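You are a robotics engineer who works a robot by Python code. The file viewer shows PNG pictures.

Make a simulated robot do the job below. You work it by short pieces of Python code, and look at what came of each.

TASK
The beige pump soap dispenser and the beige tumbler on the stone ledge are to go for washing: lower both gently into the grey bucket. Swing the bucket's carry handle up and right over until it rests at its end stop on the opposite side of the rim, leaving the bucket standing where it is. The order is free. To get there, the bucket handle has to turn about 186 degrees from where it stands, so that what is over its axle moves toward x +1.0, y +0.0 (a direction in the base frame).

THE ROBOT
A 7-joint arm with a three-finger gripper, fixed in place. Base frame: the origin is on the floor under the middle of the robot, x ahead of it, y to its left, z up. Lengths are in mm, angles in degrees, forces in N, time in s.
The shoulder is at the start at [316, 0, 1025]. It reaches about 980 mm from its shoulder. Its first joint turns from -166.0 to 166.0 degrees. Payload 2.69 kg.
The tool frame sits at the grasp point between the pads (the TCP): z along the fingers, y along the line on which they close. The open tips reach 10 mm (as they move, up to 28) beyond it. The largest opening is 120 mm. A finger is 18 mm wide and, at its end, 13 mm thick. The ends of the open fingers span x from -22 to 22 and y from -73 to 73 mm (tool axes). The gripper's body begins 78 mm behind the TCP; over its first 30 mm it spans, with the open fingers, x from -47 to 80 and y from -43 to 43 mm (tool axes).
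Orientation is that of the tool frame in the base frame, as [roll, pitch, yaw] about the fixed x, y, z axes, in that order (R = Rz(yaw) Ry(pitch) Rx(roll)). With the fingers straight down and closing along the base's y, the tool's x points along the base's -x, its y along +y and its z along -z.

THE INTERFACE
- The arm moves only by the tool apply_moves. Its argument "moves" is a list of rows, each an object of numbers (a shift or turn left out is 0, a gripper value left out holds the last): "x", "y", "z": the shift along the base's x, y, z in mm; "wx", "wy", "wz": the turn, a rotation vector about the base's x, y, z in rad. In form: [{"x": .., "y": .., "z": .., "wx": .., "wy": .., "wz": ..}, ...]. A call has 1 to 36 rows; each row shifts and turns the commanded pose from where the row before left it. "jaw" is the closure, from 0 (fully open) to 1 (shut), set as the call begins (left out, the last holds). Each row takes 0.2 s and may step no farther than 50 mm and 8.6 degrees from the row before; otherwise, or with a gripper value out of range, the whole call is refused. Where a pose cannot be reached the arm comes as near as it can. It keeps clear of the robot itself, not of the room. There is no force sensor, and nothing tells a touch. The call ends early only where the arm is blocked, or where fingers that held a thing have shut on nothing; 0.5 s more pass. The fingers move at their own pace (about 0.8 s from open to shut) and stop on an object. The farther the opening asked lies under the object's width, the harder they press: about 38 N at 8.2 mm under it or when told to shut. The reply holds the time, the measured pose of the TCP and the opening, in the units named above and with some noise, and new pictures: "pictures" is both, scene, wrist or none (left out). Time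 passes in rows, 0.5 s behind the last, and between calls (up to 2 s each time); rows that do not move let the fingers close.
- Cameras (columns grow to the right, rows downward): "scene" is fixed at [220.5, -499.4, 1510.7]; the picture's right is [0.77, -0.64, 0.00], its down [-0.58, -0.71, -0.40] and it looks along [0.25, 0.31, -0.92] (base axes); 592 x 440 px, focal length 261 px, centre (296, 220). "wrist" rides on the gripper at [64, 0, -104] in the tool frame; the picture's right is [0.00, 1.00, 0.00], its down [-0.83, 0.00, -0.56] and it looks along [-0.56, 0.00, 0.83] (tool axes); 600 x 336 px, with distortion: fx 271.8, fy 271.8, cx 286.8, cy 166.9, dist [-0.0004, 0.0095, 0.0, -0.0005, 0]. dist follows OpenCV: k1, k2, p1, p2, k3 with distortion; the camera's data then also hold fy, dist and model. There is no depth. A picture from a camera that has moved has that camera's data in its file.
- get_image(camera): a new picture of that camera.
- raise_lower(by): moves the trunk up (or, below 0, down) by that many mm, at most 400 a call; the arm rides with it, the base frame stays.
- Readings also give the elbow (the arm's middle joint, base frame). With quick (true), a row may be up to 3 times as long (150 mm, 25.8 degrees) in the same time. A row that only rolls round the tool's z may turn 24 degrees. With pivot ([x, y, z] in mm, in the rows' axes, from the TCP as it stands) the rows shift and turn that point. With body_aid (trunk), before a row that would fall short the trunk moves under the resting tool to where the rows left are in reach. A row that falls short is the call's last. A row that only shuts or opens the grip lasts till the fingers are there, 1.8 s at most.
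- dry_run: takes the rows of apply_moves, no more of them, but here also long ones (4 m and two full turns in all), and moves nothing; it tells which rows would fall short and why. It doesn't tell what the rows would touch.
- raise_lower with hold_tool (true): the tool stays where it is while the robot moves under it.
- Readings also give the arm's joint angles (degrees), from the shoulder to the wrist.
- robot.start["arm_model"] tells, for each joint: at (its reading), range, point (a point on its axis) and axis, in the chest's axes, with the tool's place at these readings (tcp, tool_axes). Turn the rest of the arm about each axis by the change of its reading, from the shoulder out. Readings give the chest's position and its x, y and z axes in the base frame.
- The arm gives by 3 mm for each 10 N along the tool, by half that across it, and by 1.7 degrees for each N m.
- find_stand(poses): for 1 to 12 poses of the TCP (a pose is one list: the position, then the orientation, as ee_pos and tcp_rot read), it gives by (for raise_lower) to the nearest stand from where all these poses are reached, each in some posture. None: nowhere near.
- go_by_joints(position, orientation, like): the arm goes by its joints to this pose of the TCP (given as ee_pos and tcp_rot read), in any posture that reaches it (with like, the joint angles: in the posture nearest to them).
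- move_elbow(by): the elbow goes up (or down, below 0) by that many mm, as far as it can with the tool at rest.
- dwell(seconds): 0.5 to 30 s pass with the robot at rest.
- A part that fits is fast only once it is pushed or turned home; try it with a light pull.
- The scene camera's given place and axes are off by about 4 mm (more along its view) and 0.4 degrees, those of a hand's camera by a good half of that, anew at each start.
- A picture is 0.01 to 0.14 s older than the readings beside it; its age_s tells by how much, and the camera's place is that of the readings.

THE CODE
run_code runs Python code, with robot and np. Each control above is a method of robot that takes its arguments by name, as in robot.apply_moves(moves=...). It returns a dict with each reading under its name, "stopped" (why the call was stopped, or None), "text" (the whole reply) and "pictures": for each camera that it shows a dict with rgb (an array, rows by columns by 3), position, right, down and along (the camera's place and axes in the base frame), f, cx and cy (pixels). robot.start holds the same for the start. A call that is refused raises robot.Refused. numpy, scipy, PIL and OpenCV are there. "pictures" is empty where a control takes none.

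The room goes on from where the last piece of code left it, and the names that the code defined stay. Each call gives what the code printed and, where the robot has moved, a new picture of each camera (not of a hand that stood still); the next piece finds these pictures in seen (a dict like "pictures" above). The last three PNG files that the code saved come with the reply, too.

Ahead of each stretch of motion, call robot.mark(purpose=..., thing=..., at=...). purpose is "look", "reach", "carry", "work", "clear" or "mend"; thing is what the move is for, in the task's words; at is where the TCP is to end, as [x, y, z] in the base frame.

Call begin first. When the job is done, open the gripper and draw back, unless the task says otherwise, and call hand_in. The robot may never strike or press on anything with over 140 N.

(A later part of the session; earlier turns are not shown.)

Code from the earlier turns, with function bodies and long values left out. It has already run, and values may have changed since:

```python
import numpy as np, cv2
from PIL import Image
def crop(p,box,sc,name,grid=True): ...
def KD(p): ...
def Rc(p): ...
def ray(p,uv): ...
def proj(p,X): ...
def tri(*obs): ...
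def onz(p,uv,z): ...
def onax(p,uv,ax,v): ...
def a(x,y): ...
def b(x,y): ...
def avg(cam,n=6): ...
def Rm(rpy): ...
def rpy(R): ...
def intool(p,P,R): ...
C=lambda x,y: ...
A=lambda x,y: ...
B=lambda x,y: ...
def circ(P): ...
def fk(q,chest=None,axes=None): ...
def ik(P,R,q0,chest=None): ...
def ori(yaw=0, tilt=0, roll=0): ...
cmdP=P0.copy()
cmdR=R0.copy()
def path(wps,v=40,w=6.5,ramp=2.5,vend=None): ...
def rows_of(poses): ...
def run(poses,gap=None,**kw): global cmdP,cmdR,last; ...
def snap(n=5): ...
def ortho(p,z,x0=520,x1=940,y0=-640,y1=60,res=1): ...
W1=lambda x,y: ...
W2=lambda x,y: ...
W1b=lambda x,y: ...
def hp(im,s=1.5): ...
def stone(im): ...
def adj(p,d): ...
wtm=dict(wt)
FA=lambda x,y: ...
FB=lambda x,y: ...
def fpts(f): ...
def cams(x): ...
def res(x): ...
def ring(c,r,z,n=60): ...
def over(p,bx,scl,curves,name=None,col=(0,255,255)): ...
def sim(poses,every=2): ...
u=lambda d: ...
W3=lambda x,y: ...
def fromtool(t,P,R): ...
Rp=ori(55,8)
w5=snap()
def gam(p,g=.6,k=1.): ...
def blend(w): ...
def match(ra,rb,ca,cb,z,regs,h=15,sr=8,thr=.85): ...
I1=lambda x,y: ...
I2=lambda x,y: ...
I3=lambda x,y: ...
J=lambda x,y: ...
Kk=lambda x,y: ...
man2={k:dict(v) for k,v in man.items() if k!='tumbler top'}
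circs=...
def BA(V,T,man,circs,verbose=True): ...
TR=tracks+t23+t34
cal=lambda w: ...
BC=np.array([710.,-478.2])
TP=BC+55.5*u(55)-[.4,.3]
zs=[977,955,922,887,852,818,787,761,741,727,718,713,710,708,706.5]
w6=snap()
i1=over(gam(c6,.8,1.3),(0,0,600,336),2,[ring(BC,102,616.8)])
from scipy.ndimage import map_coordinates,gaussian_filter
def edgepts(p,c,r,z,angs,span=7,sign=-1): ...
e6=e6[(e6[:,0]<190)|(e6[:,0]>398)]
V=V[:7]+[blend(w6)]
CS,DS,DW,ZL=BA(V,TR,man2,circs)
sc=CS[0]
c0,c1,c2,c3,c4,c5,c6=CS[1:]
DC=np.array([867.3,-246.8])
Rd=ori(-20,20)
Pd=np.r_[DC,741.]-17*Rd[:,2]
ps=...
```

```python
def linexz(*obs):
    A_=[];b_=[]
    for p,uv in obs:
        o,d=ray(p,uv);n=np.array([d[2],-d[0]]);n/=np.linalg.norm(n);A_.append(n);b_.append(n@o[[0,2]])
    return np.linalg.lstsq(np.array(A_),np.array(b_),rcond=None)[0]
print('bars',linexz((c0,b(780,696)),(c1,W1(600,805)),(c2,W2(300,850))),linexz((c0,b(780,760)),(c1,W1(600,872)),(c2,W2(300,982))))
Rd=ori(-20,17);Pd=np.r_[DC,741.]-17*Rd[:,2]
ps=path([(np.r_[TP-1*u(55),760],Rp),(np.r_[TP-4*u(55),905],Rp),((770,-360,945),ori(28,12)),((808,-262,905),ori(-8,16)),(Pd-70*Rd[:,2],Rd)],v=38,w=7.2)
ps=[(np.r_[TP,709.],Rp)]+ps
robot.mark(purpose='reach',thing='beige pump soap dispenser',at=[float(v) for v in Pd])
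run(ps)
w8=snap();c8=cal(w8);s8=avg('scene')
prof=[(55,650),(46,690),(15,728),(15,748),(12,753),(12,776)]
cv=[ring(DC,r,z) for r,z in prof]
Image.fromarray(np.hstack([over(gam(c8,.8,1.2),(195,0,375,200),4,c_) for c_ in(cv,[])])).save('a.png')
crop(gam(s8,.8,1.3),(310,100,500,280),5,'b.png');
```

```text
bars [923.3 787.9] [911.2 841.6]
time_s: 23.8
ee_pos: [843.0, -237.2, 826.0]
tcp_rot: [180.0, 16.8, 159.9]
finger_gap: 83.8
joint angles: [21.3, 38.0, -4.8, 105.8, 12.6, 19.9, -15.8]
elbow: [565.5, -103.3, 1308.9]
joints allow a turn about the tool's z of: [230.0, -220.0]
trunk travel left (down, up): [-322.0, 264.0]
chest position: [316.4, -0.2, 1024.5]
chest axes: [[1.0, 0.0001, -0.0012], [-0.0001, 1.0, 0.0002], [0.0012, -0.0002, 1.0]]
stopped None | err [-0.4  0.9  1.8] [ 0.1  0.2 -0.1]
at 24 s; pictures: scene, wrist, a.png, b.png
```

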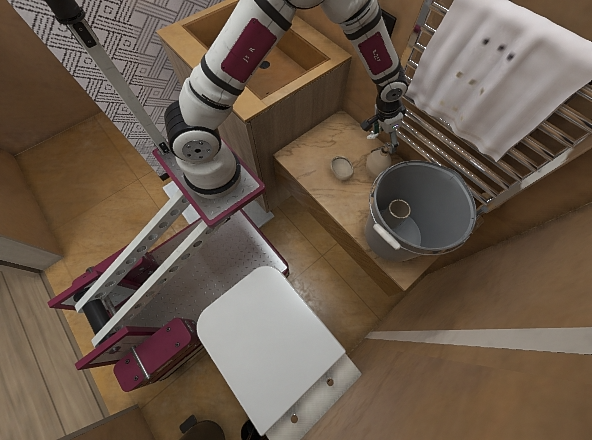

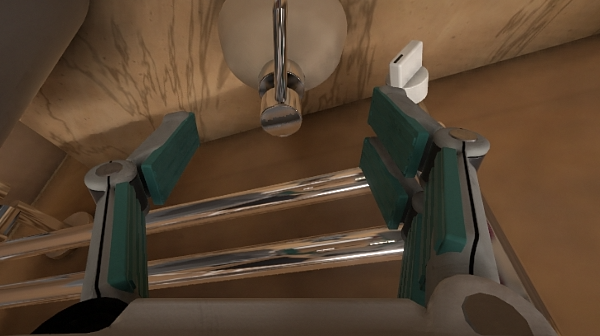

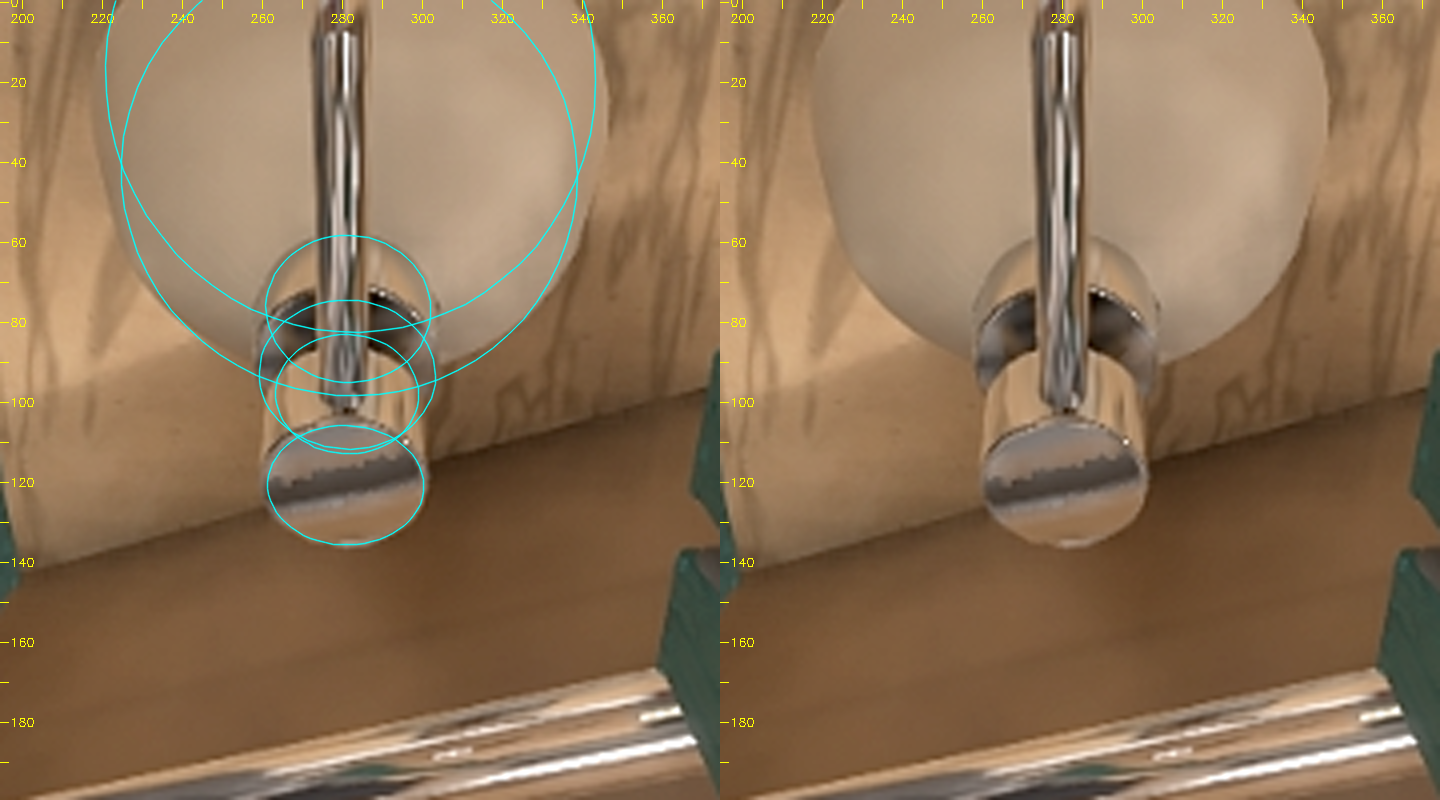

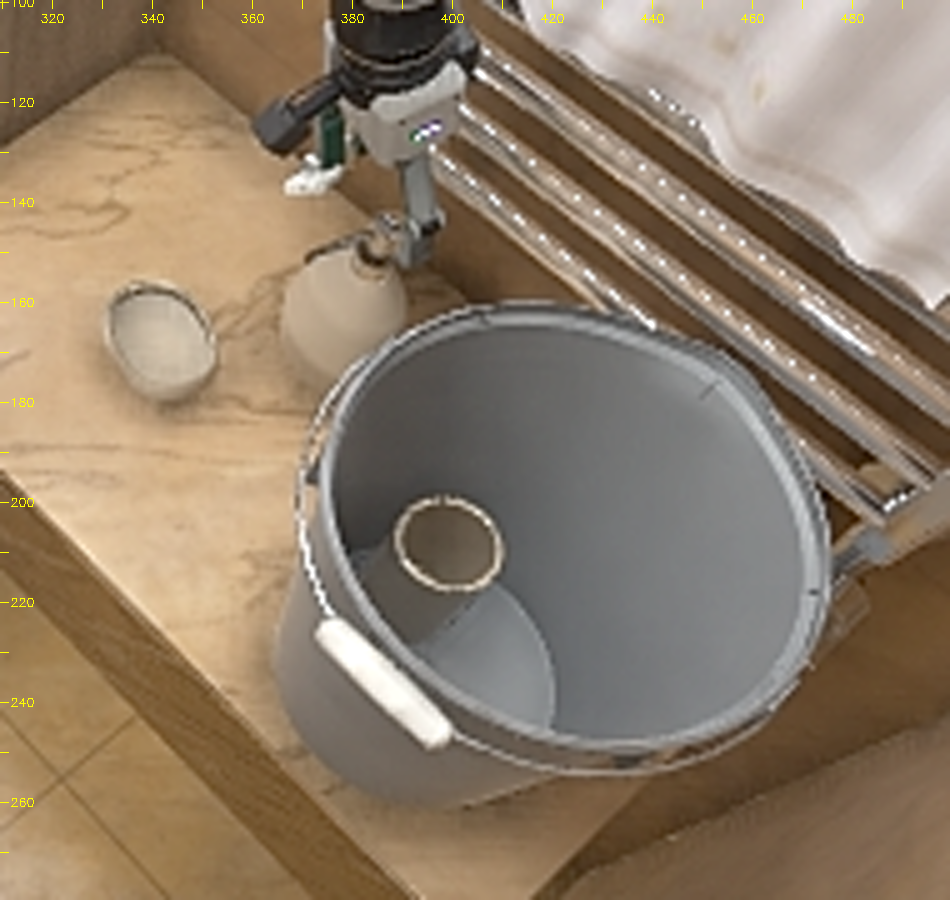

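```python
Q8=lambda x,y:(195+(x-720)/4-.5,y/4-.5);Q2=lambda x,y:(155+x/5-.5,70+(y-600)/5-.5);Q1=lambda x,y:(265+(x-550)/8-.5,155+(y-600)/8-.5);Q3=lambda x,y:(x/3-.5,y/3-.5);Qs=lambda x,y:(310+x/5-.5,100+y/5-.5)
sil={'c8':(c8,[Q8(*q) for q in[(826,2),(811,90),(832,220),(890,305),(972,360),(1165,362),(1250,305),(1305,220),(1329,110),(1302,2)]]),
'c2':(c2,[Q2(*q) for q in[(66,800),(100,705),(170,658),(250,650),(350,680),(430,750),(465,850),(440,925),(385,990),(300,1020)]]),
'c1':(c1,[Q1(*q) for q in[(637,790),(680,710),(790,672),(900,700),(965,765),(987,850),(965,930),(680,930)]]),
'c3':(c3,[Q3(*q) for q in[(5,440),(50,345),(150,262),(310,221),(440,255),(505,335)]]),
'sc':(sc,[Qs(*q) for q in[(281,315),(295,355),(325,382),(406,305),(300,275)]])}
zz=np.arange(610,735,10.)
print('z   ',zz)
for k,(p,q) in sil.items():
    for uv in q:
        Pz=np.array([onz(p,uv,z) for z in zz]);d=Pz[:,:2]-DC
        print(k,np.round(np.hypot(*d.T)).astype(int),'az',int(np.degrees(np.arctan2(d[5,1],d[5,0]))))
print('collar bottom',[(z,circ([onz(c3,Q3(*q),z) for q in[(80,524),(150,542),(195,575),(209,600)]]+[onz(c8,Q8(*q),z) for q in[(1030,240),(990,272),(1100,238),(1145,275)]])) for z in(722,726,730,734)])
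print('collar top',[(z,circ([onz(c3,Q3(*q),z) for q in[(20,575),(100,590),(150,620),(164,655),(125,672)]]+[onz(c8,Q8(*q),z) for q in[(1030,291),(985,325),(974,365),(1102,292),(1150,330),(1160,365)]])) for z in(742,746,750)])
trs=[Qs(*q) for q in[(443,497),(410,510),(396,540),(415,575),(455,589),(490,575),(502,548),(482,512)]]
print('tumbler',circ([onz(sc,q,720) for q in trs]))
```

```text
z    [610. 620. 630. 640. 650. 660. 670. 680. 690. 700. 710. 720. 730.]
c8 [61 59 58 57 57 56 56 56 57 58 59 60 62] az -138
c8 [68 65 63 60 58 56 55 54 53 53 54 54 55] az -120
c8 [82 77 72 68 63 59 55 52 49 47 45 44 43] az -91
c8 [91 85 79 73 67 61 56 50 46 41 37 34 32] az -68
c8 [97 90 83 76 70 63 56 49 43 36 30 25 20] az -44
c8 [96 90 83 76 69 62 56 49 43 36 30 25 20] az 3
c8 [89 83 78 72 66 60 55 50 45 41 37 35 33] az 27
c8 [80 75 70 66 62 58 54 51 49 47 45 44 44] az 51
c8 [69 66 63 61 58 57 55 54 53 53 53 54 55] az 76
c8 [57 56 55 55 55 55 55 56 56 57 59 60 62] az 100
c2 [80 74 69 64 59 56 53 51 51 52 53 56 60] az -104
c2 [61 58 57 56 56 57 58 61 64 67 71 76 80] az -140
c2 [46 48 49 52 55 59 63 67 72 76 81 87 92] az -166
c2 [36 41 45 50 55 60 65 70 76 81 86 92 97] az 172
c2 [33 39 44 49 55 60 66 71 77 83 88 94 99] az 147
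c2 [42 45 48 51 55 60 64 69 74 79 84 89 95] az 120
c2 [61 59 58 57 57 58 60 62 65 69 73 77 82] az 87
c2 [77 72 67 63 59 56 55 54 54 56 58 61 65] az 58
c2 [98 90 83 75 69 62 56 51 47 44 43 43 45] az 26
c2 [113 104  95  86  77  68  60  52  44  36  30  25  23] az -1
c1 [58 57 56 56 57 59 62 65 69 74 79 84 90] az -112
c1 [ 46  49  52  57  61  66  72  77  83  89  95 101 107] az -141
c1 [ 34  40  47  53  60  66  73  79  86  92  99 105 111] az -172
c1 [ 37  41  45  50  56  61  67  73  79  85  91  97 104] az 156
c1 [53 51 51 52 53 56 59 63 68 72 78 83 89] az 125
c1 [74 68 64 60 57 55 54 54 55 57 60 64 69] az 89
c1 [94 86 79 72 66 60 54 50 46 44 43 44 47] az 56
c1 [86 78 71 65 59 53 48 44 42 41 42 44 47] az -51
c3 [163 148 134 120 106  92  78  65  53  43  36  35  39] az -106
c3 [113 101  90  79  69  60  52  47  44  45  49  55  64] az -133
c3 [65 58 53 49 47 47 49 53 58 65 73 81 89] az 176
c3 [ 35  38  43  49  55  61  68  75  83  90  98 105 113] az 127
c3 [ 38  45  52  59  66  73  80  87  94 101 108 115 122] az 104
c3 [ 43  48  53  59  65  71  78  84  91  98 105 112 119] az 84
sc [54 51 49 48 49 51 54 58 62 68 74 80 86] az 133
sc [ 27  30  35  41  48  54  61  68  75  82  90  97 104] az 176
sc [ 25  32  39  47  54  62  69  76  84  91  99 106 113] az -152
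sc [89 81 74 66 59 53 46 41 38 35 35 37 41] az -23
sc [84 77 70 64 59 54 50 48 46 47 49 52 56] az 84
collar bottom [(722, (array([ 867.7, -248.1]), np.float64(13.1), np.float64(3.5))), (726, (array([ 866.5, -247.7]), np.float64(13.8), np.float64(1.9))), (730, (array([ 866. , -246.7]), np.float64(15.4), np.float64(0.4))), (734, (array([ 865.3, -244. ]), np.float64(16.9), np.float64(1.4)))]
collar top [(742, (array([ 868.2, -248.3]), np.float64(15.4), np.float64(1.5))), (746, (array([ 865.5, -245.6]), np.float64(15.5), np.float64(0.8))), (750, (array([ 863. , -241.9]), np.float64(16.1), np.float64(2.8)))]
tumbler (array([ 741.1, -434. ]), np.float64(35.1), np.float64(0.8))
at 24 s; pictures: none, as the robot has not moved
```

```python
DC=np.array([866.5,-246.5]);Pd=np.r_[DC,741.]-19.6*Rd[:,2]-[0,.4,1.0]
run(path([(Pd,Rd)],v=22,ramp=2),gap=52)
w9=snap(3);c9=cal(w9)
run([(cmdP,cmdR)]*2,gap=20)
w10=snap();c10=cal(w10)
prof=[(15.5,730),(15.5,746),(12.6,776)]
cv=[ring(DC,r,z) for r,z in prof]
Image.fromarray(np.hstack([over(gam(c_,.8,1.2),(185,0,385,270),3,cv) for c_ in(c9,c10)])).save('a.png')
```

```text
time_s: 25.3
ee_pos: [861.3, -245.6, 760.8]
tcp_rot: [180.0, 16.8, 159.9]
finger_gap: 51.7
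joint angles: [22.6, 47.2, -3.0, 101.1, 13.2, 15.3, -16.5]
elbow: [606.7, -121.1, 1263.6]
joints allow a turn about the tool's z of: [230.0, -220.0]
trunk travel left (down, up): [-322.0, 264.0]
chest position: [316.5, -0.3, 1024.5]
chest axes: [[1.0, 0.0, -0.0012], [0.0, 1.0, 0.0003], [0.0012, -0.0003, 1.0]]
stopped None | err [ 0.2 -0.7  2.1] [ 0.1  0.2 -0.1]
time_s: 26.3
ee_pos: [861.4, -246.0, 762.4]
tcp_rot: [180.0, 16.7, 160.0]
finger_gap: 32.0
joint angles: [22.6, 47.0, -3.0, 101.1, 13.2, 15.6, -16.5]
elbow: [604.7, -118.7, 1264.6]
joints allow a turn about the tool's z of: [230.0, -220.0]
trunk travel left (down, up): [-322.0, 264.0]
chest position: [316.3, -0.3, 1024.6]
chest axes: [[1.0, 0.0, -0.001], [0.0, 1.0, 0.0003], [0.001, -0.0003, 1.0]]
stopped None | err [ 0.3 -1.1  3.7] [ 0.1  0.3 -0. ]
at 26 s; pictures: scene, wrist, a.png
```

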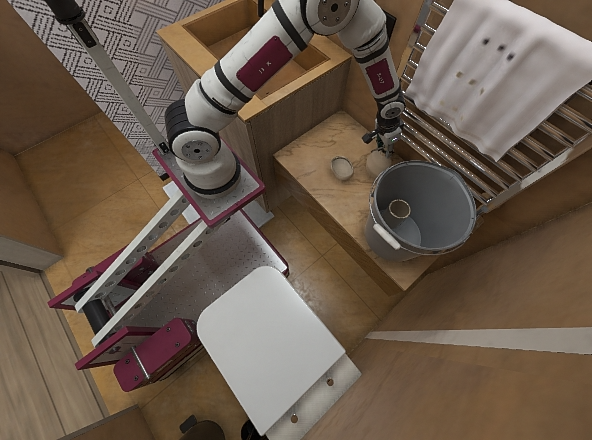

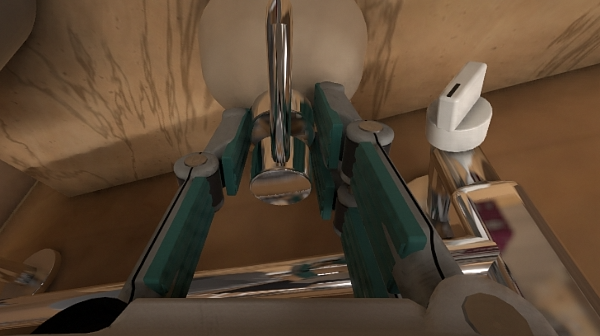

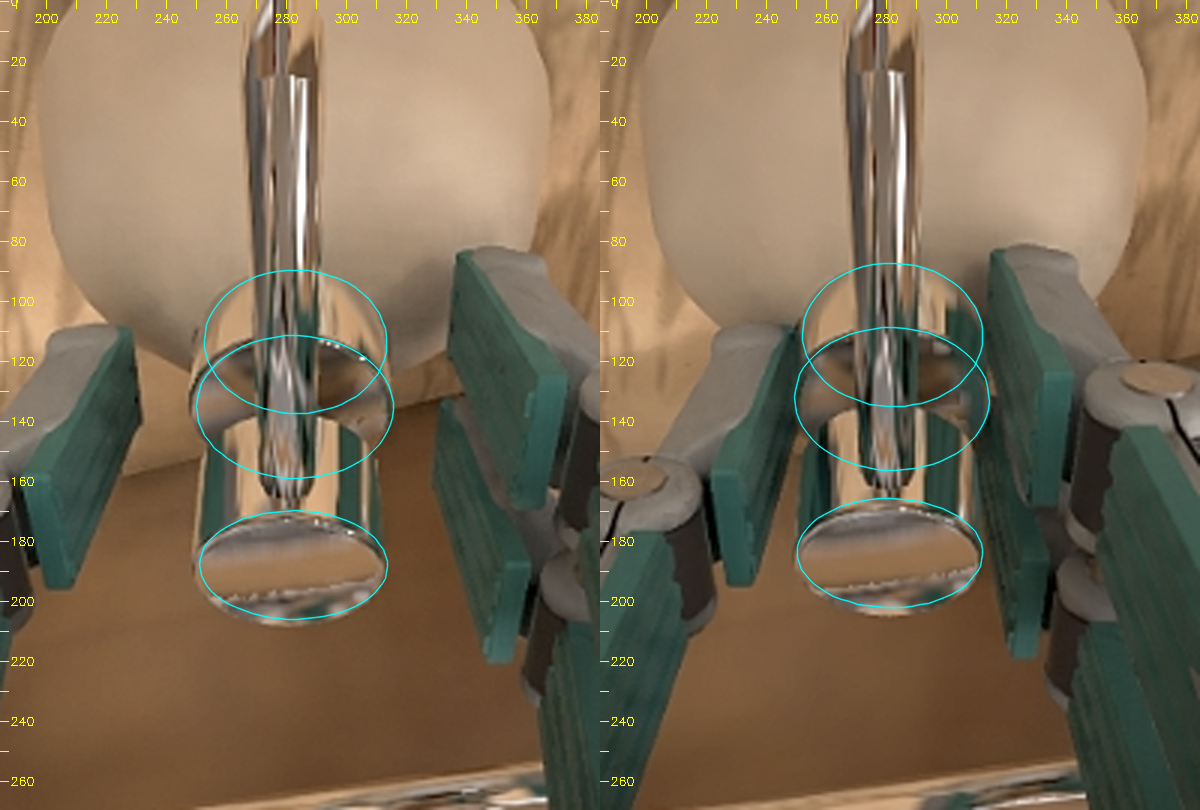

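```python
DP=BC+42*u(-125)
robot.mark(purpose='carry',thing='beige pump soap dispenser',at=[float(DP[0]),float(DP[1]),767.])
run(path([(Pd+[-3,1,26],Rd)],v=14,ramp=1.5))
w11=snap();c11=cal(w11)
Image.fromarray(np.hstack([over(gam(c_,.8,1.2),(185,0,385,270),3,[]) for c_ in(c10,c11)])).save('a.png')
```

```text
time_s: 27.4
ee_pos: [858.4, -243.2, 787.4]
tcp_rot: [179.9, 16.6, 160.0]
finger_gap: 32.0
joint angles: [21.9, 43.9, -3.8, 102.2, 12.8, 17.7, -15.9]
elbow: [590.9, -111.0, 1278.8]
joints allow a turn about the tool's z of: [230.0, -220.0]
trunk travel left (down, up): [-322.0, 264.0]
chest position: [316.7, -0.3, 1024.4]
chest axes: [[1.0, 0.0, -0.0014], [0.0, 1.0, 0.0003], [0.0014, -0.0003, 1.0]]
stopped None | err [0.3 0.7 2.7] [0.2 0.3 0. ]
at 27 s; pictures: scene, wrist, a.png
```

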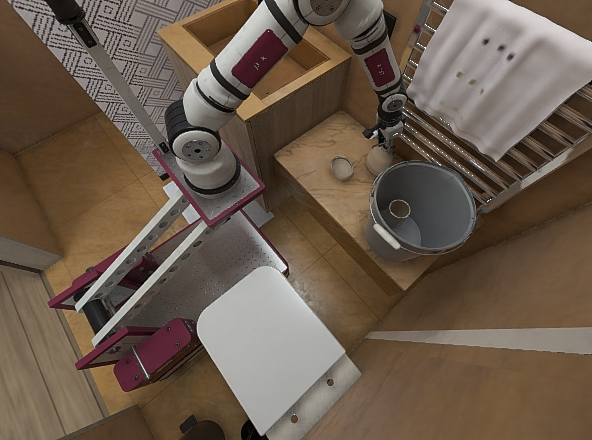

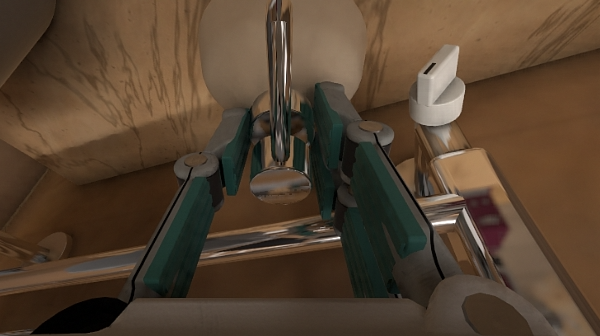

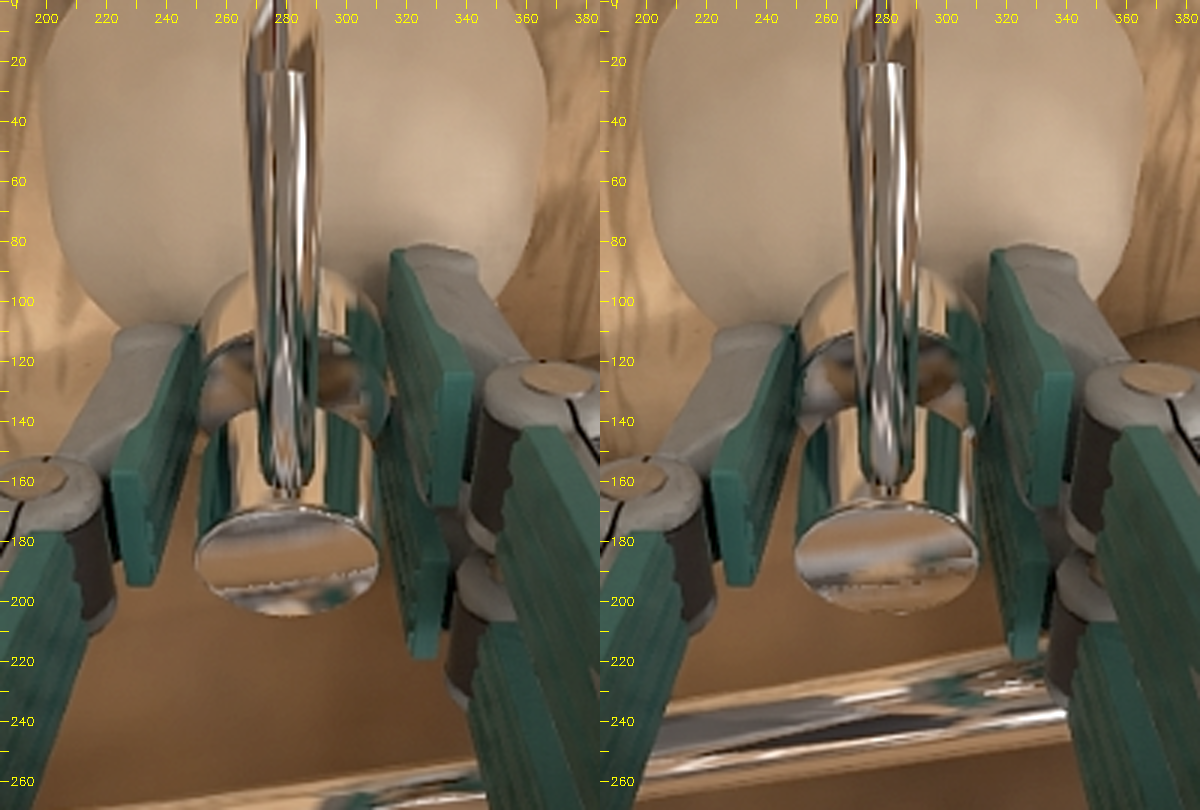

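```python
DP=BC+43*u(-125);Rq=ori(-105,17);DT=DP-5.1*u(-105)
ps=path([((822,-231,865),Rd),((783,-232,985),ori(-30,17)),((750,-290,1058),ori(-52,17)),((702,-440,1064),ori(-90,17)),((*DT,1048),Rq)],v=32,w=6,ramp=3)
print(len(ps));d=robot.dry_run(moves=rows_of(ps+[(np.r_[DT,765],Rq)]));print(d['text'])
assert 'every row' in d['text']
run(ps)
w12=snap();c12=cal(w12);s12=avg('scene')
TB=np.array([741.5,-433.5])
over(gam(c12,.8,1.2),(0,0,600,336),2,[ring(BC,133.4,864),ring(BC,102,615)],'a.png');
over(gam(adj(s12,DS),.8,1.3),(330,100,520,280),5,[ring(BC,102,615),ring(TB,36,720),ring(DP,52,660),ring(DP,52,660+1050-767)],'b.png');
```

```text
23
every row is in reach
time_s: 32.5
ee_pos: [687.7, -509.1, 1049.0]
tcp_rot: [-180.0, 17.2, 74.8]
finger_gap: 32.0
joint angles: [27.6, 36.4, -36.0, 73.5, 8.3, 64.4, 46.5]
elbow: [534.4, -137.4, 1323.2]
joints allow a turn about the tool's z of: [150.0, -240.0]
trunk travel left (down, up): [-322.0, 264.0]
chest position: [318.0, -1.0, 1023.9]
chest axes: [[1.0, -0.0001, -0.0013], [0.0001, 1.0, 0.0008], [0.0013, -0.0008, 1.0]]
stopped None | err [ 1.  -0.6  1. ] [-0.2  0.1 -0.2]
at 32 s; pictures: scene, wrist, a.png, b.png
```

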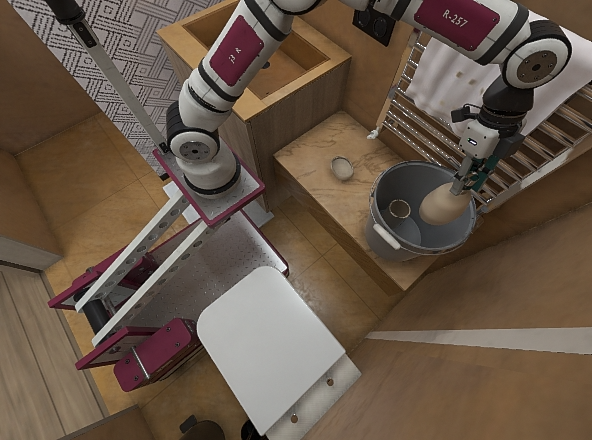

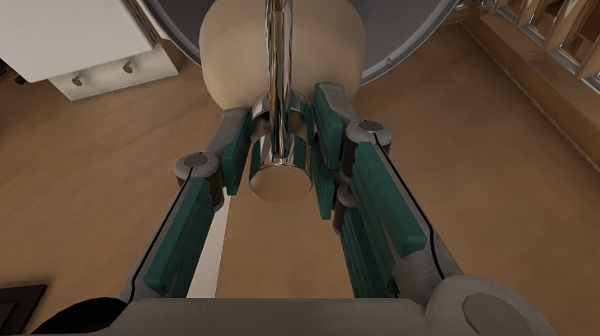

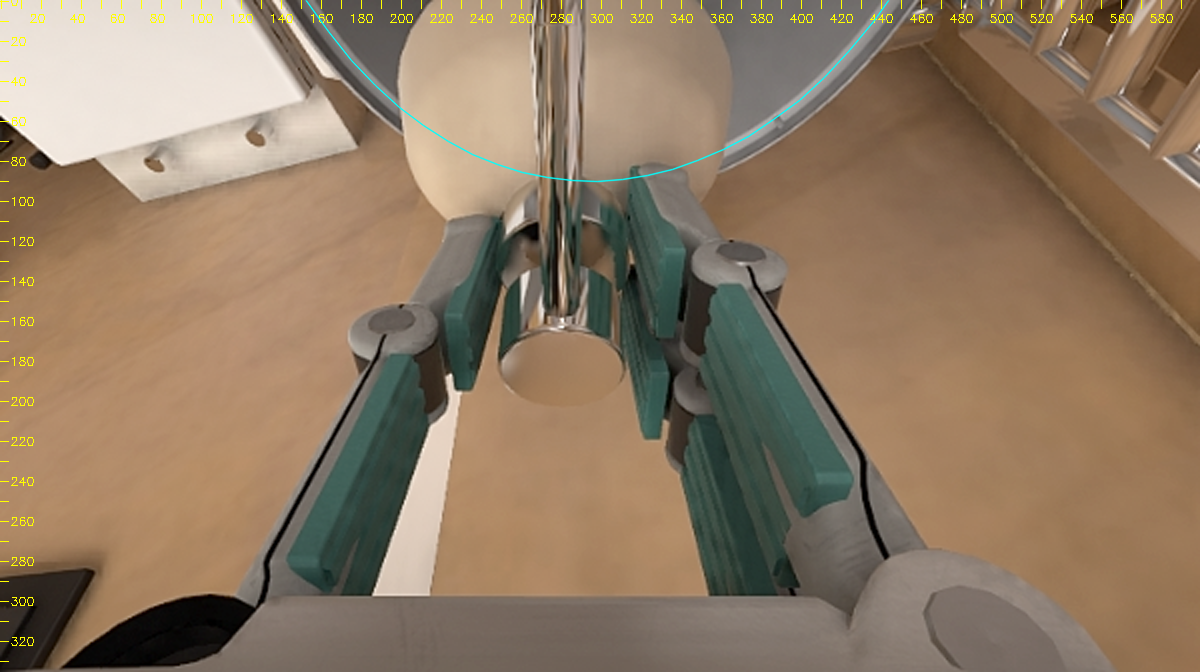

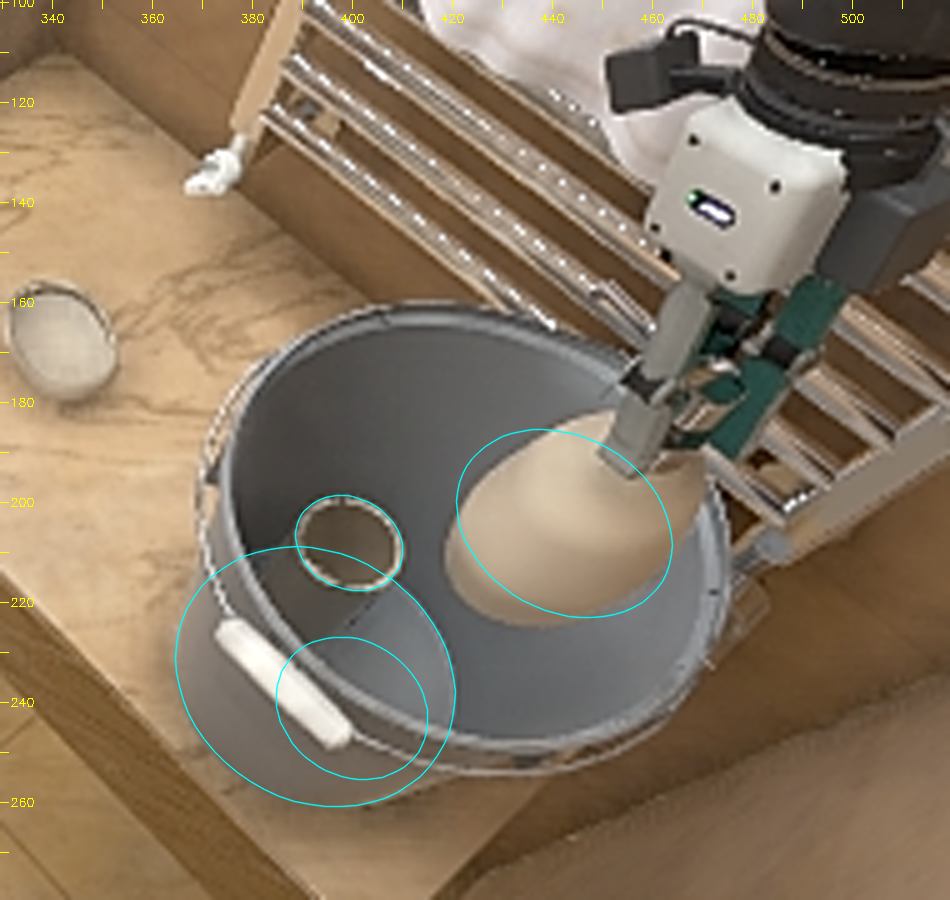

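```python
zs=[1040,1019,988,954,920,886,855,828,806,790,779,773,770,768,766.5]
DTc=DT-[.8,-.5]
run([(np.r_[DTc,z],Rq) for z in zs])
w13=snap(3);c13=cal(w13)
Image.fromarray(np.hstack([over(gam(c_,.8,1.2),(215,0,350,230),3,[]) for c_ in(c10,c12,c13)])).save('a.png')
over(gam(c13,.8,1.2),(0,0,600,336),2,[ring(BC,133.4,864),ring(BC,102,615),ring(DP,15.5,735),ring(DP,12.6,781)],'b.png');
```

```text
time_s: 35.8
ee_pos: [686.3, -508.1, 768.4]
tcp_rot: [-179.9, 17.0, 75.0]
finger_gap: 32.0
joint angles: [30.7, 55.6, -28.1, 87.9, 15.7, 31.7, 46.6]
elbow: [600.3, -188.5, 1219.7]
joints allow a turn about the tool's z of: [160.0, -270.0]
trunk travel left (down, up): [-322.0, 264.0]
chest position: [318.0, -1.0, 1023.9]
chest axes: [[1.0, 0.0, -0.0013], [0.0, 1.0, 0.0008], [0.0013, -0.0008, 1.0]]
stopped None | err [ 0.4 -0.1  1.9] [ 0.   0.1 -0. ]
code13:7: RuntimeWarning: invalid value encountered in cast
  cv2.polylines(im,[np.round(uv).astype(np.int32)],False,col,1,cv2.LINE_AA)
at 36 s; pictures: scene, wrist, a.png, b.png
```

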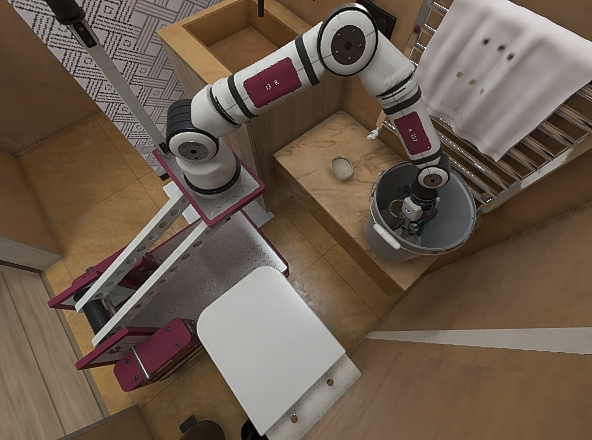

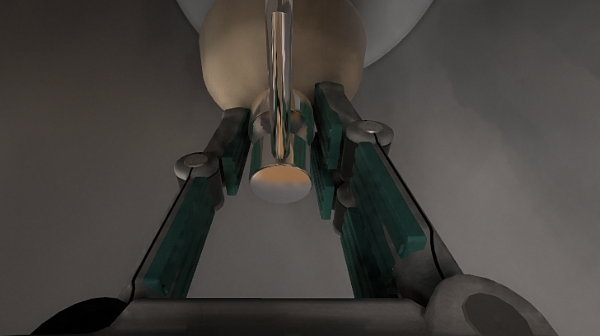

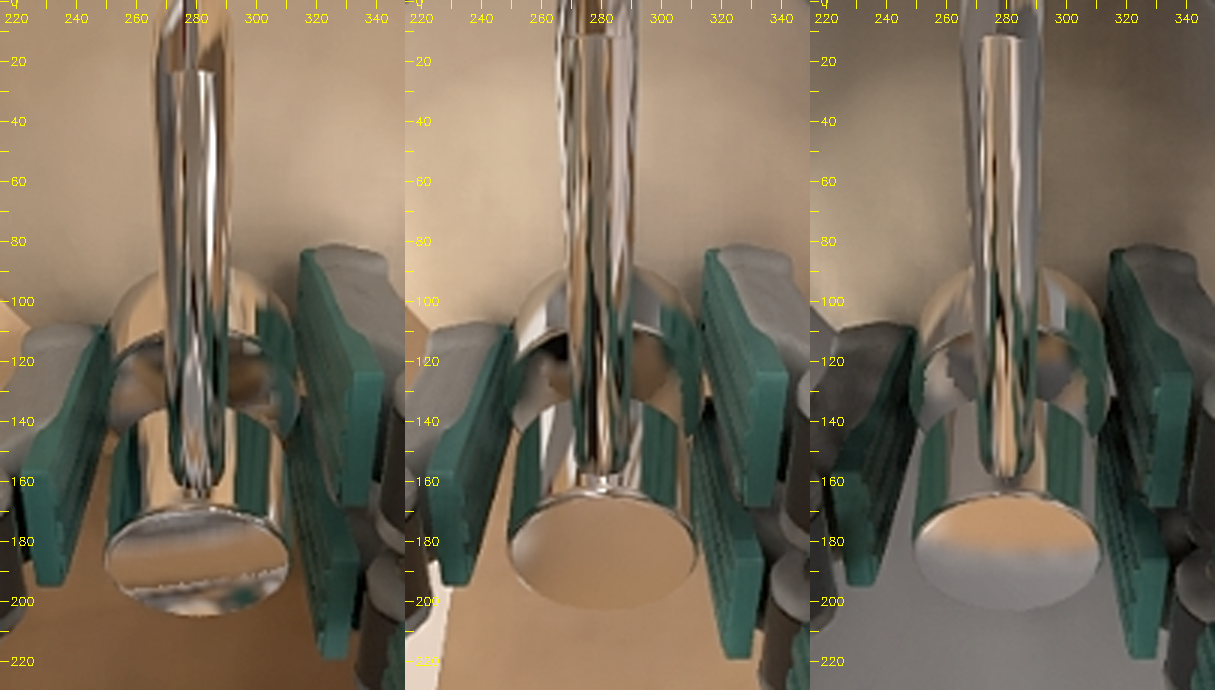

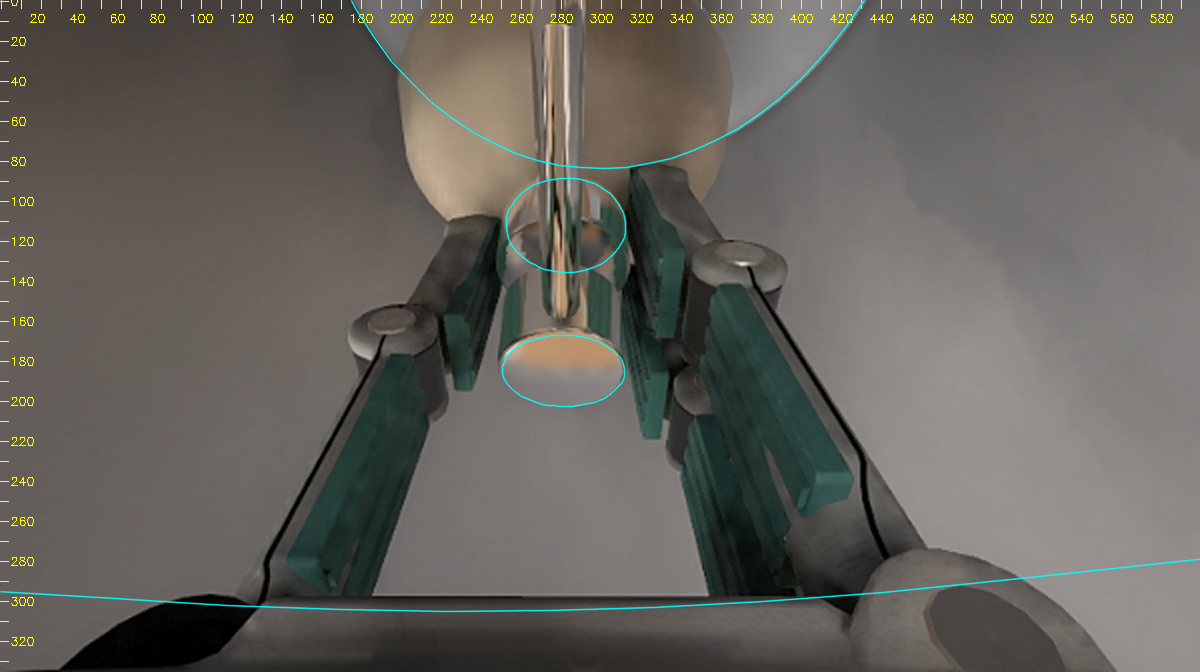

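```python
col=cmdP+19.6*cmdR[:,2]
ps=[(col-[0,0,dz]-19.6*ori(-105,t)[:,2],ori(-105,t)) for dz,t in((.6,16),(1.6,15.2),(2.6,15.2))]
run(ps)
w14=snap(3);c14=cal(w14)
robot.mark(purpose='clear',thing='beige pump soap dispenser',at=[float(DT[0]),float(DT[1]),930.])
run([(cmdP,cmdR)],gap=46)
w15=snap(3);c15=cal(w15)
Image.fromarray(np.hstack([over(gam(c_,.8,1.3),(195,0,375,230),2.5 if 0 else 3,[])[:,:] for c_ in(c13,c14,c15)])).save('a.png')
```

```text
time_s: 36.6
ee_pos: [685.7, -508.7, 767.4]
tcp_rot: [-179.8, 15.2, 75.0]
finger_gap: 32.0
joint angles: [32.3, 55.7, -26.8, 86.7, 16.2, 33.5, 45.4]
elbow: [599.0, -198.8, 1216.0]
joints allow a turn about the tool's z of: [160.0, -270.0]
trunk travel left (down, up): [-322.0, 264.0]
chest position: [317.9, -0.9, 1023.9]
chest axes: [[1.0, 0.0, -0.0012], [0.0, 1.0, 0.0007], [0.0012, -0.0007, 1.0]]
stopped None | err [-0.  -0.1  3.3] [ 0.   0.2 -0.1]
time_s: 37.2
ee_pos: [684.6, -508.3, 765.8]
tcp_rot: [-179.8, 15.1, 75.0]
finger_gap: 46.2
joint angles: [32.5, 55.9, -26.7, 86.6, 16.3, 33.5, 45.4]
elbow: [596.8, -199.2, 1218.4]
joints allow a turn about the tool's z of: [160.0, -270.0]
trunk travel left (down, up): [-322.0, 264.0]
chest position: [317.9, -0.9, 1023.9]
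chest axes: [[1.0, 0.0, -0.0011], [0.0, 1.0, 0.0007], [0.0011, -0.0007, 1.0]]
stopped None | err [-1.1  0.3  1.7] [ 0.1  0.2 -0.1]
at 37 s; pictures: scene, wrist, a.png
```

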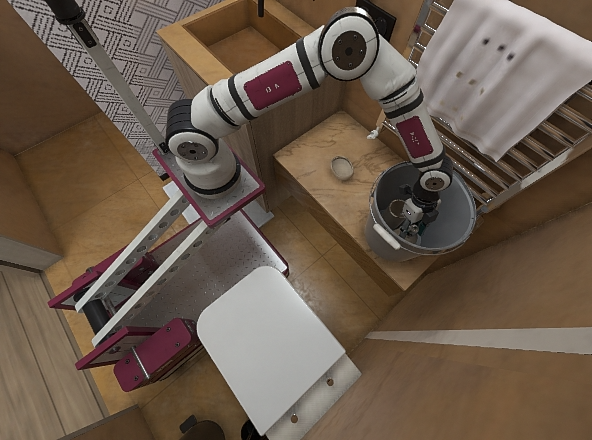

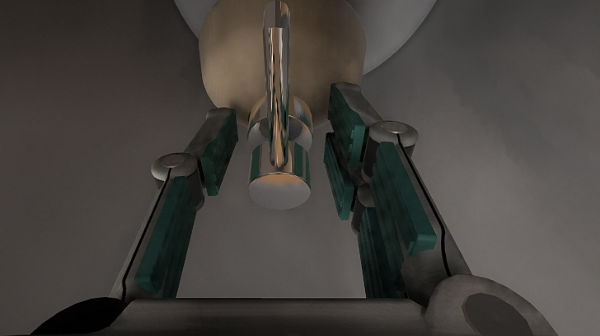

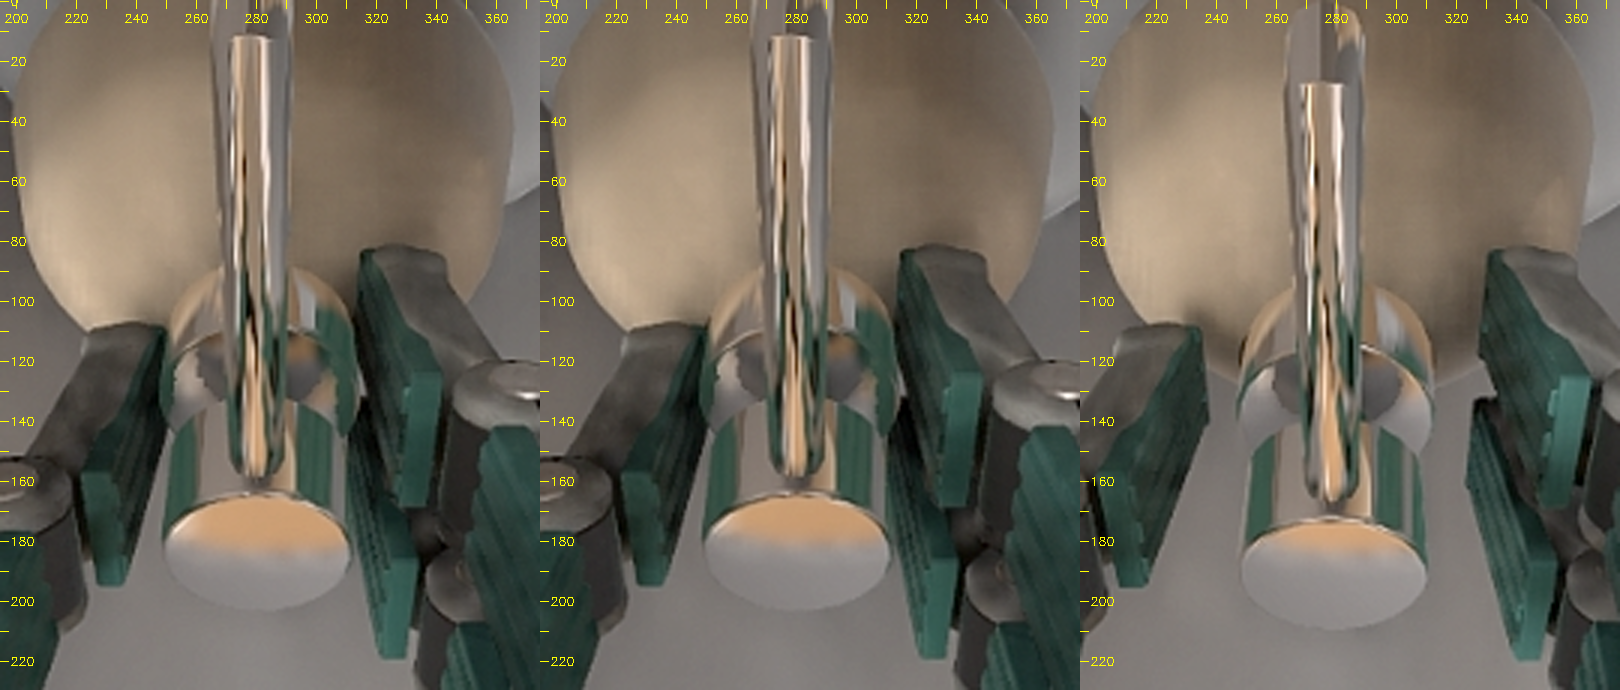

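```python
def Ra(a_):
    a_=np.radians(a_);return np.array([[0,1,0],[np.sin(a_),0,np.cos(a_)],[np.cos(a_),0,-np.sin(a_)]]).T
G=np.array([565.,-478.3,849.])
def tcp_for(Gp,a_,yt,zt): R=Ra(a_);return Gp-R@[0,yt,zt],R
pre=tcp_for(G,35,-7,21+45)
ps=path([(cmdP+[1,4,62],cmdR),((678,-498,925),ori(-98,10)),((595,-484,962),Ra(72)),((520,-478.3,925),Ra(43)),pre],v=36,w=6.8)
ps=[(cmdP+[0,0,2.5],cmdR)]+ps
print(len(ps));print(robot.dry_run(moves=rows_of(ps))['text'])
AX=np.array([710.,-478.3,857.5]);RH=145.3
gp=lambda f:AX+RH*np.array([-np.cos(np.radians(f)),0,np.sin(np.radians(f))])
sw=[tcp_for(gp(f),np.interp(f,[-3,15,100,170],[35,35,80,72]),0,15) for f in np.linspace(-3,170,13)]
print(robot.dry_run(moves=rows_of(ps+sw))['text']);sim(ps+sw)
print('rim outer',[(z,[round(np.hypot(*(onz(c5,I3(*q),z)[:2]-BC)),1) for q in[(1336,402),(1230,565),(1100,720),(870,925)]],[round(np.hypot(*(onz(c5,I2(*q),z)[:2]-BC)),1) for q in[(28,402),(160,630),(260,750),(350,818),(490,890)]],[round(np.hypot(*(onz(c1,W1b(*q),z)[:2]-BC)),1) for q in[(105,540),(500,242),(1081,740),(735,1025)]]) for z in(862,866,870)])
```

```text
17
every row is in reach
every row is in reach
[ 685.7 -508.6  766.6] [ 32.5  55.9 -26.6  86.8  16.3  33.1  45.3] 0.0 elbow [ 598.1 -200.1 1216.8] wrist [ 701.6 -449.   993.8]
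[ 686.5 -506.8  792.1] [ 31.7  53.4 -27.5  87.2  15.6  35.3  45.4] 0.0 elbow [ 592.9 -191.9 1232. ] wrist [ 702.4 -447.2 1019.3]
[ 685.4 -502.3  866.3] [ 31.8  46.1 -28.1  86.6  13.7  43.3  42.3] 0.0 elbow [ 567.5 -177.5 1273.2] wrist [ 697.3 -449.5 1095.4]
[ 676.5 -497.4  928.2] [ 35.1  39.8 -26.   85.   13.7  51.3  35. ] 0.0 elbow [ 534.3 -174.2 1304.8] wrist [ 677.5 -458.9 1160.5]
[ 627.9 -488.3  955.9] [ 47.4  31.2 -18.6  93.4  23.3  50.3  16.1] 0.0 elbow [ 466.3 -181.5 1342.2] wrist [ 582.  -472.5 1186.3]
[ 578.7 -482.5  960.5] [ 61.3  27.3 -12.5 100.7  36.6  51.1  -5.1] 0.0 elbow [ 412.3 -191.6 1356.8] wrist [ 486.  -482.5 1176.9]
[ 539.  -479.3  945.3] [ 74.6  27.6  -7.3 108.2  53.2  52.1 -27.8] 0.0 elbow [ 369.5 -209.5 1355.5] wrist [ 399.1 -479.3 1134.7]
[ 517.7 -478.3  916.7] [ 85.2  33.3  -2.8 111.8  66.9  57.9 -47.4] 0.0 elbow [ 335.6 -247.6 1332. ] wrist [ 338.1 -478.3 1068.9]
[ 515.  -478.3  892.6] [ 88.7  38.   -0.9 112.3  71.7  60.3 -55.2] 0.0 elbow [ 322.5 -272.6 1310.6] wrist [ 322.1 -478.3 1027.6]
[ 555.3 -478.3  894.9] [ 85.3  38.    0.9 111.8  74.4  57.2 -53.5] 0.0 elbow [ 339.9 -271.3 1311. ] wrist [ 362.4 -478.3 1029.8]
[ 589.1 -478.3  962.6] [ 72.9  27.8  -4.5 106.8  58.6  52.1 -27.4] 0.0 elbow [ 377.8 -208.7 1354.6] wrist [ 432.7 -478.3 1138.5]
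[ 651.5 -478.3 1006.7] [ 55.4  27.  -12.3  93.6  37.1  54.4   3.6] 0.0 elbow [ 430.6 -179.6 1357.7] wrist [ 546.8 -478.3 1217.5]
[ 727.1 -478.3 1016.1] [ 41.5  36.6 -18.8  73.2  22.2  66.8  25.9] 0.0 elbow [ 506.  -184.3 1318.5] wrist [ 681.7 -478.3 1247.1]
[ 793.5 -478.3  988.5] [ 39.4  43.8 -17.3  64.8  24.2  66.1  30.1] 0.0 elbow [ 540.1 -198.9 1283. ] wrist [ 740.3 -478.3 1217.8]
[ 838.1 -478.3  932. ] [ 39.   50.1 -14.9  62.6  27.4  59.7  30.1] 0.0 elbow [ 563.  -212.7 1248.8] wrist [ 771.7 -478.4 1157.8]
[ 848.5 -478.3  897. ] [ 39.5  52.5 -13.4  63.9  29.2  55.   28.4] 0.0 elbow [ 569.3 -219.8 1234.6] wrist [ 775.7 -478.4 1120.9]
rim outer [(862, [np.float64(146.8), np.float64(147.1), np.float64(146.6), np.float64(146.7)], [np.float64(147.4), np.float64(154.5), np.float64(157.8), np.float64(156.9), np.float64(152.7)], [np.float64(146.5), np.float64(137.7), np.float64(139.7), np.float64(166.7)]), (866, [np.float64(144.0), np.float64(144.2), np.float64(143.7), np.float64(143.8)], [np.float64(144.6), np.float64(151.5), np.float64(154.8), np.float64(153.9), np.float64(149.6)], [np.float64(143.6), np.float64(139.2), np.float64(139.8), np.float64(161.6)]), (870, [np.float64(141.2), np.float64(141.4), np.float64(140.8), np.float64(140.8)], [np.float64(141.8), np.float64(148.5), np.float64(151.7), np.float64(150.8), np.float64(146.6)], [np.float64(140.8), np.float64(140.7), np.float64(140.0), np.float64(156.6)])]
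at 37 s; pictures: scene, wrist
```

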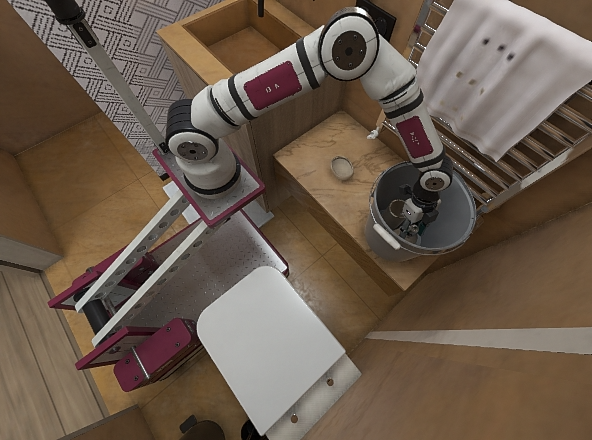

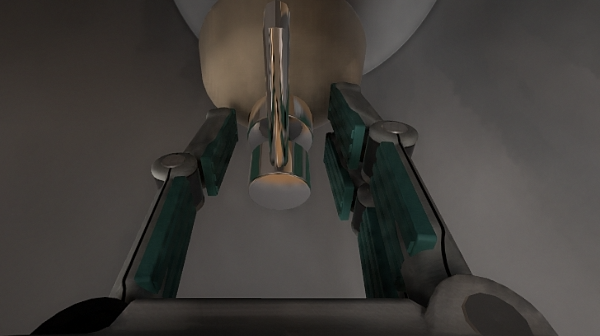

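```python
robot.mark(purpose='reach',thing="bucket's carry handle",at=[553.,-478.,868.])
run(ps)
w16=snap();c16=cal(w16);s16=avg('scene')
def cyl(Gp,r=10.2,hl=40):
    t=np.linspace(0,2*np.pi,40)
    return [np.c_[Gp[0]+r*np.cos(t),np.full(40,Gp[1]+y),Gp[2]+r*np.sin(t)] for y in(-hl,0,hl)]
rimc=ring(BC,140.8,870,120)
Image.fromarray(np.hstack([over(gam(c16,.8,1.2),(205,0,385,220),4,c_) for c_ in(cyl(G)+[rimc],[])])).save('a.png')
crop(gam(s16,.8,1.3),(310,100,500,280),5,'b.png');
```

```text
time_s: 41.1
ee_pos: [515.6, -478.5, 894.6]
tcp_rot: [125.0, -0.1, 90.2]
finger_gap: 46.2
joint angles: [90.3, 37.6, 1.1, 112.2, 70.6, 59.6, -54.3]
elbow: [316.4, -271.5, 1311.3]
joints allow a turn about the tool's z of: [230.0, -120.0]
trunk travel left (down, up): [-322.0, 264.0]
chest position: [317.5, -1.0, 1024.0]
chest axes: [[1.0, 0.0, -0.0008], [0.0, 1.0, 0.0008], [0.0008, -0.0008, 1.0]]
stopped None | err [ 0.6 -0.2  2. ] [0.1 0.  0.2]
at 41 s; pictures: scene, wrist, a.png, b.png
```

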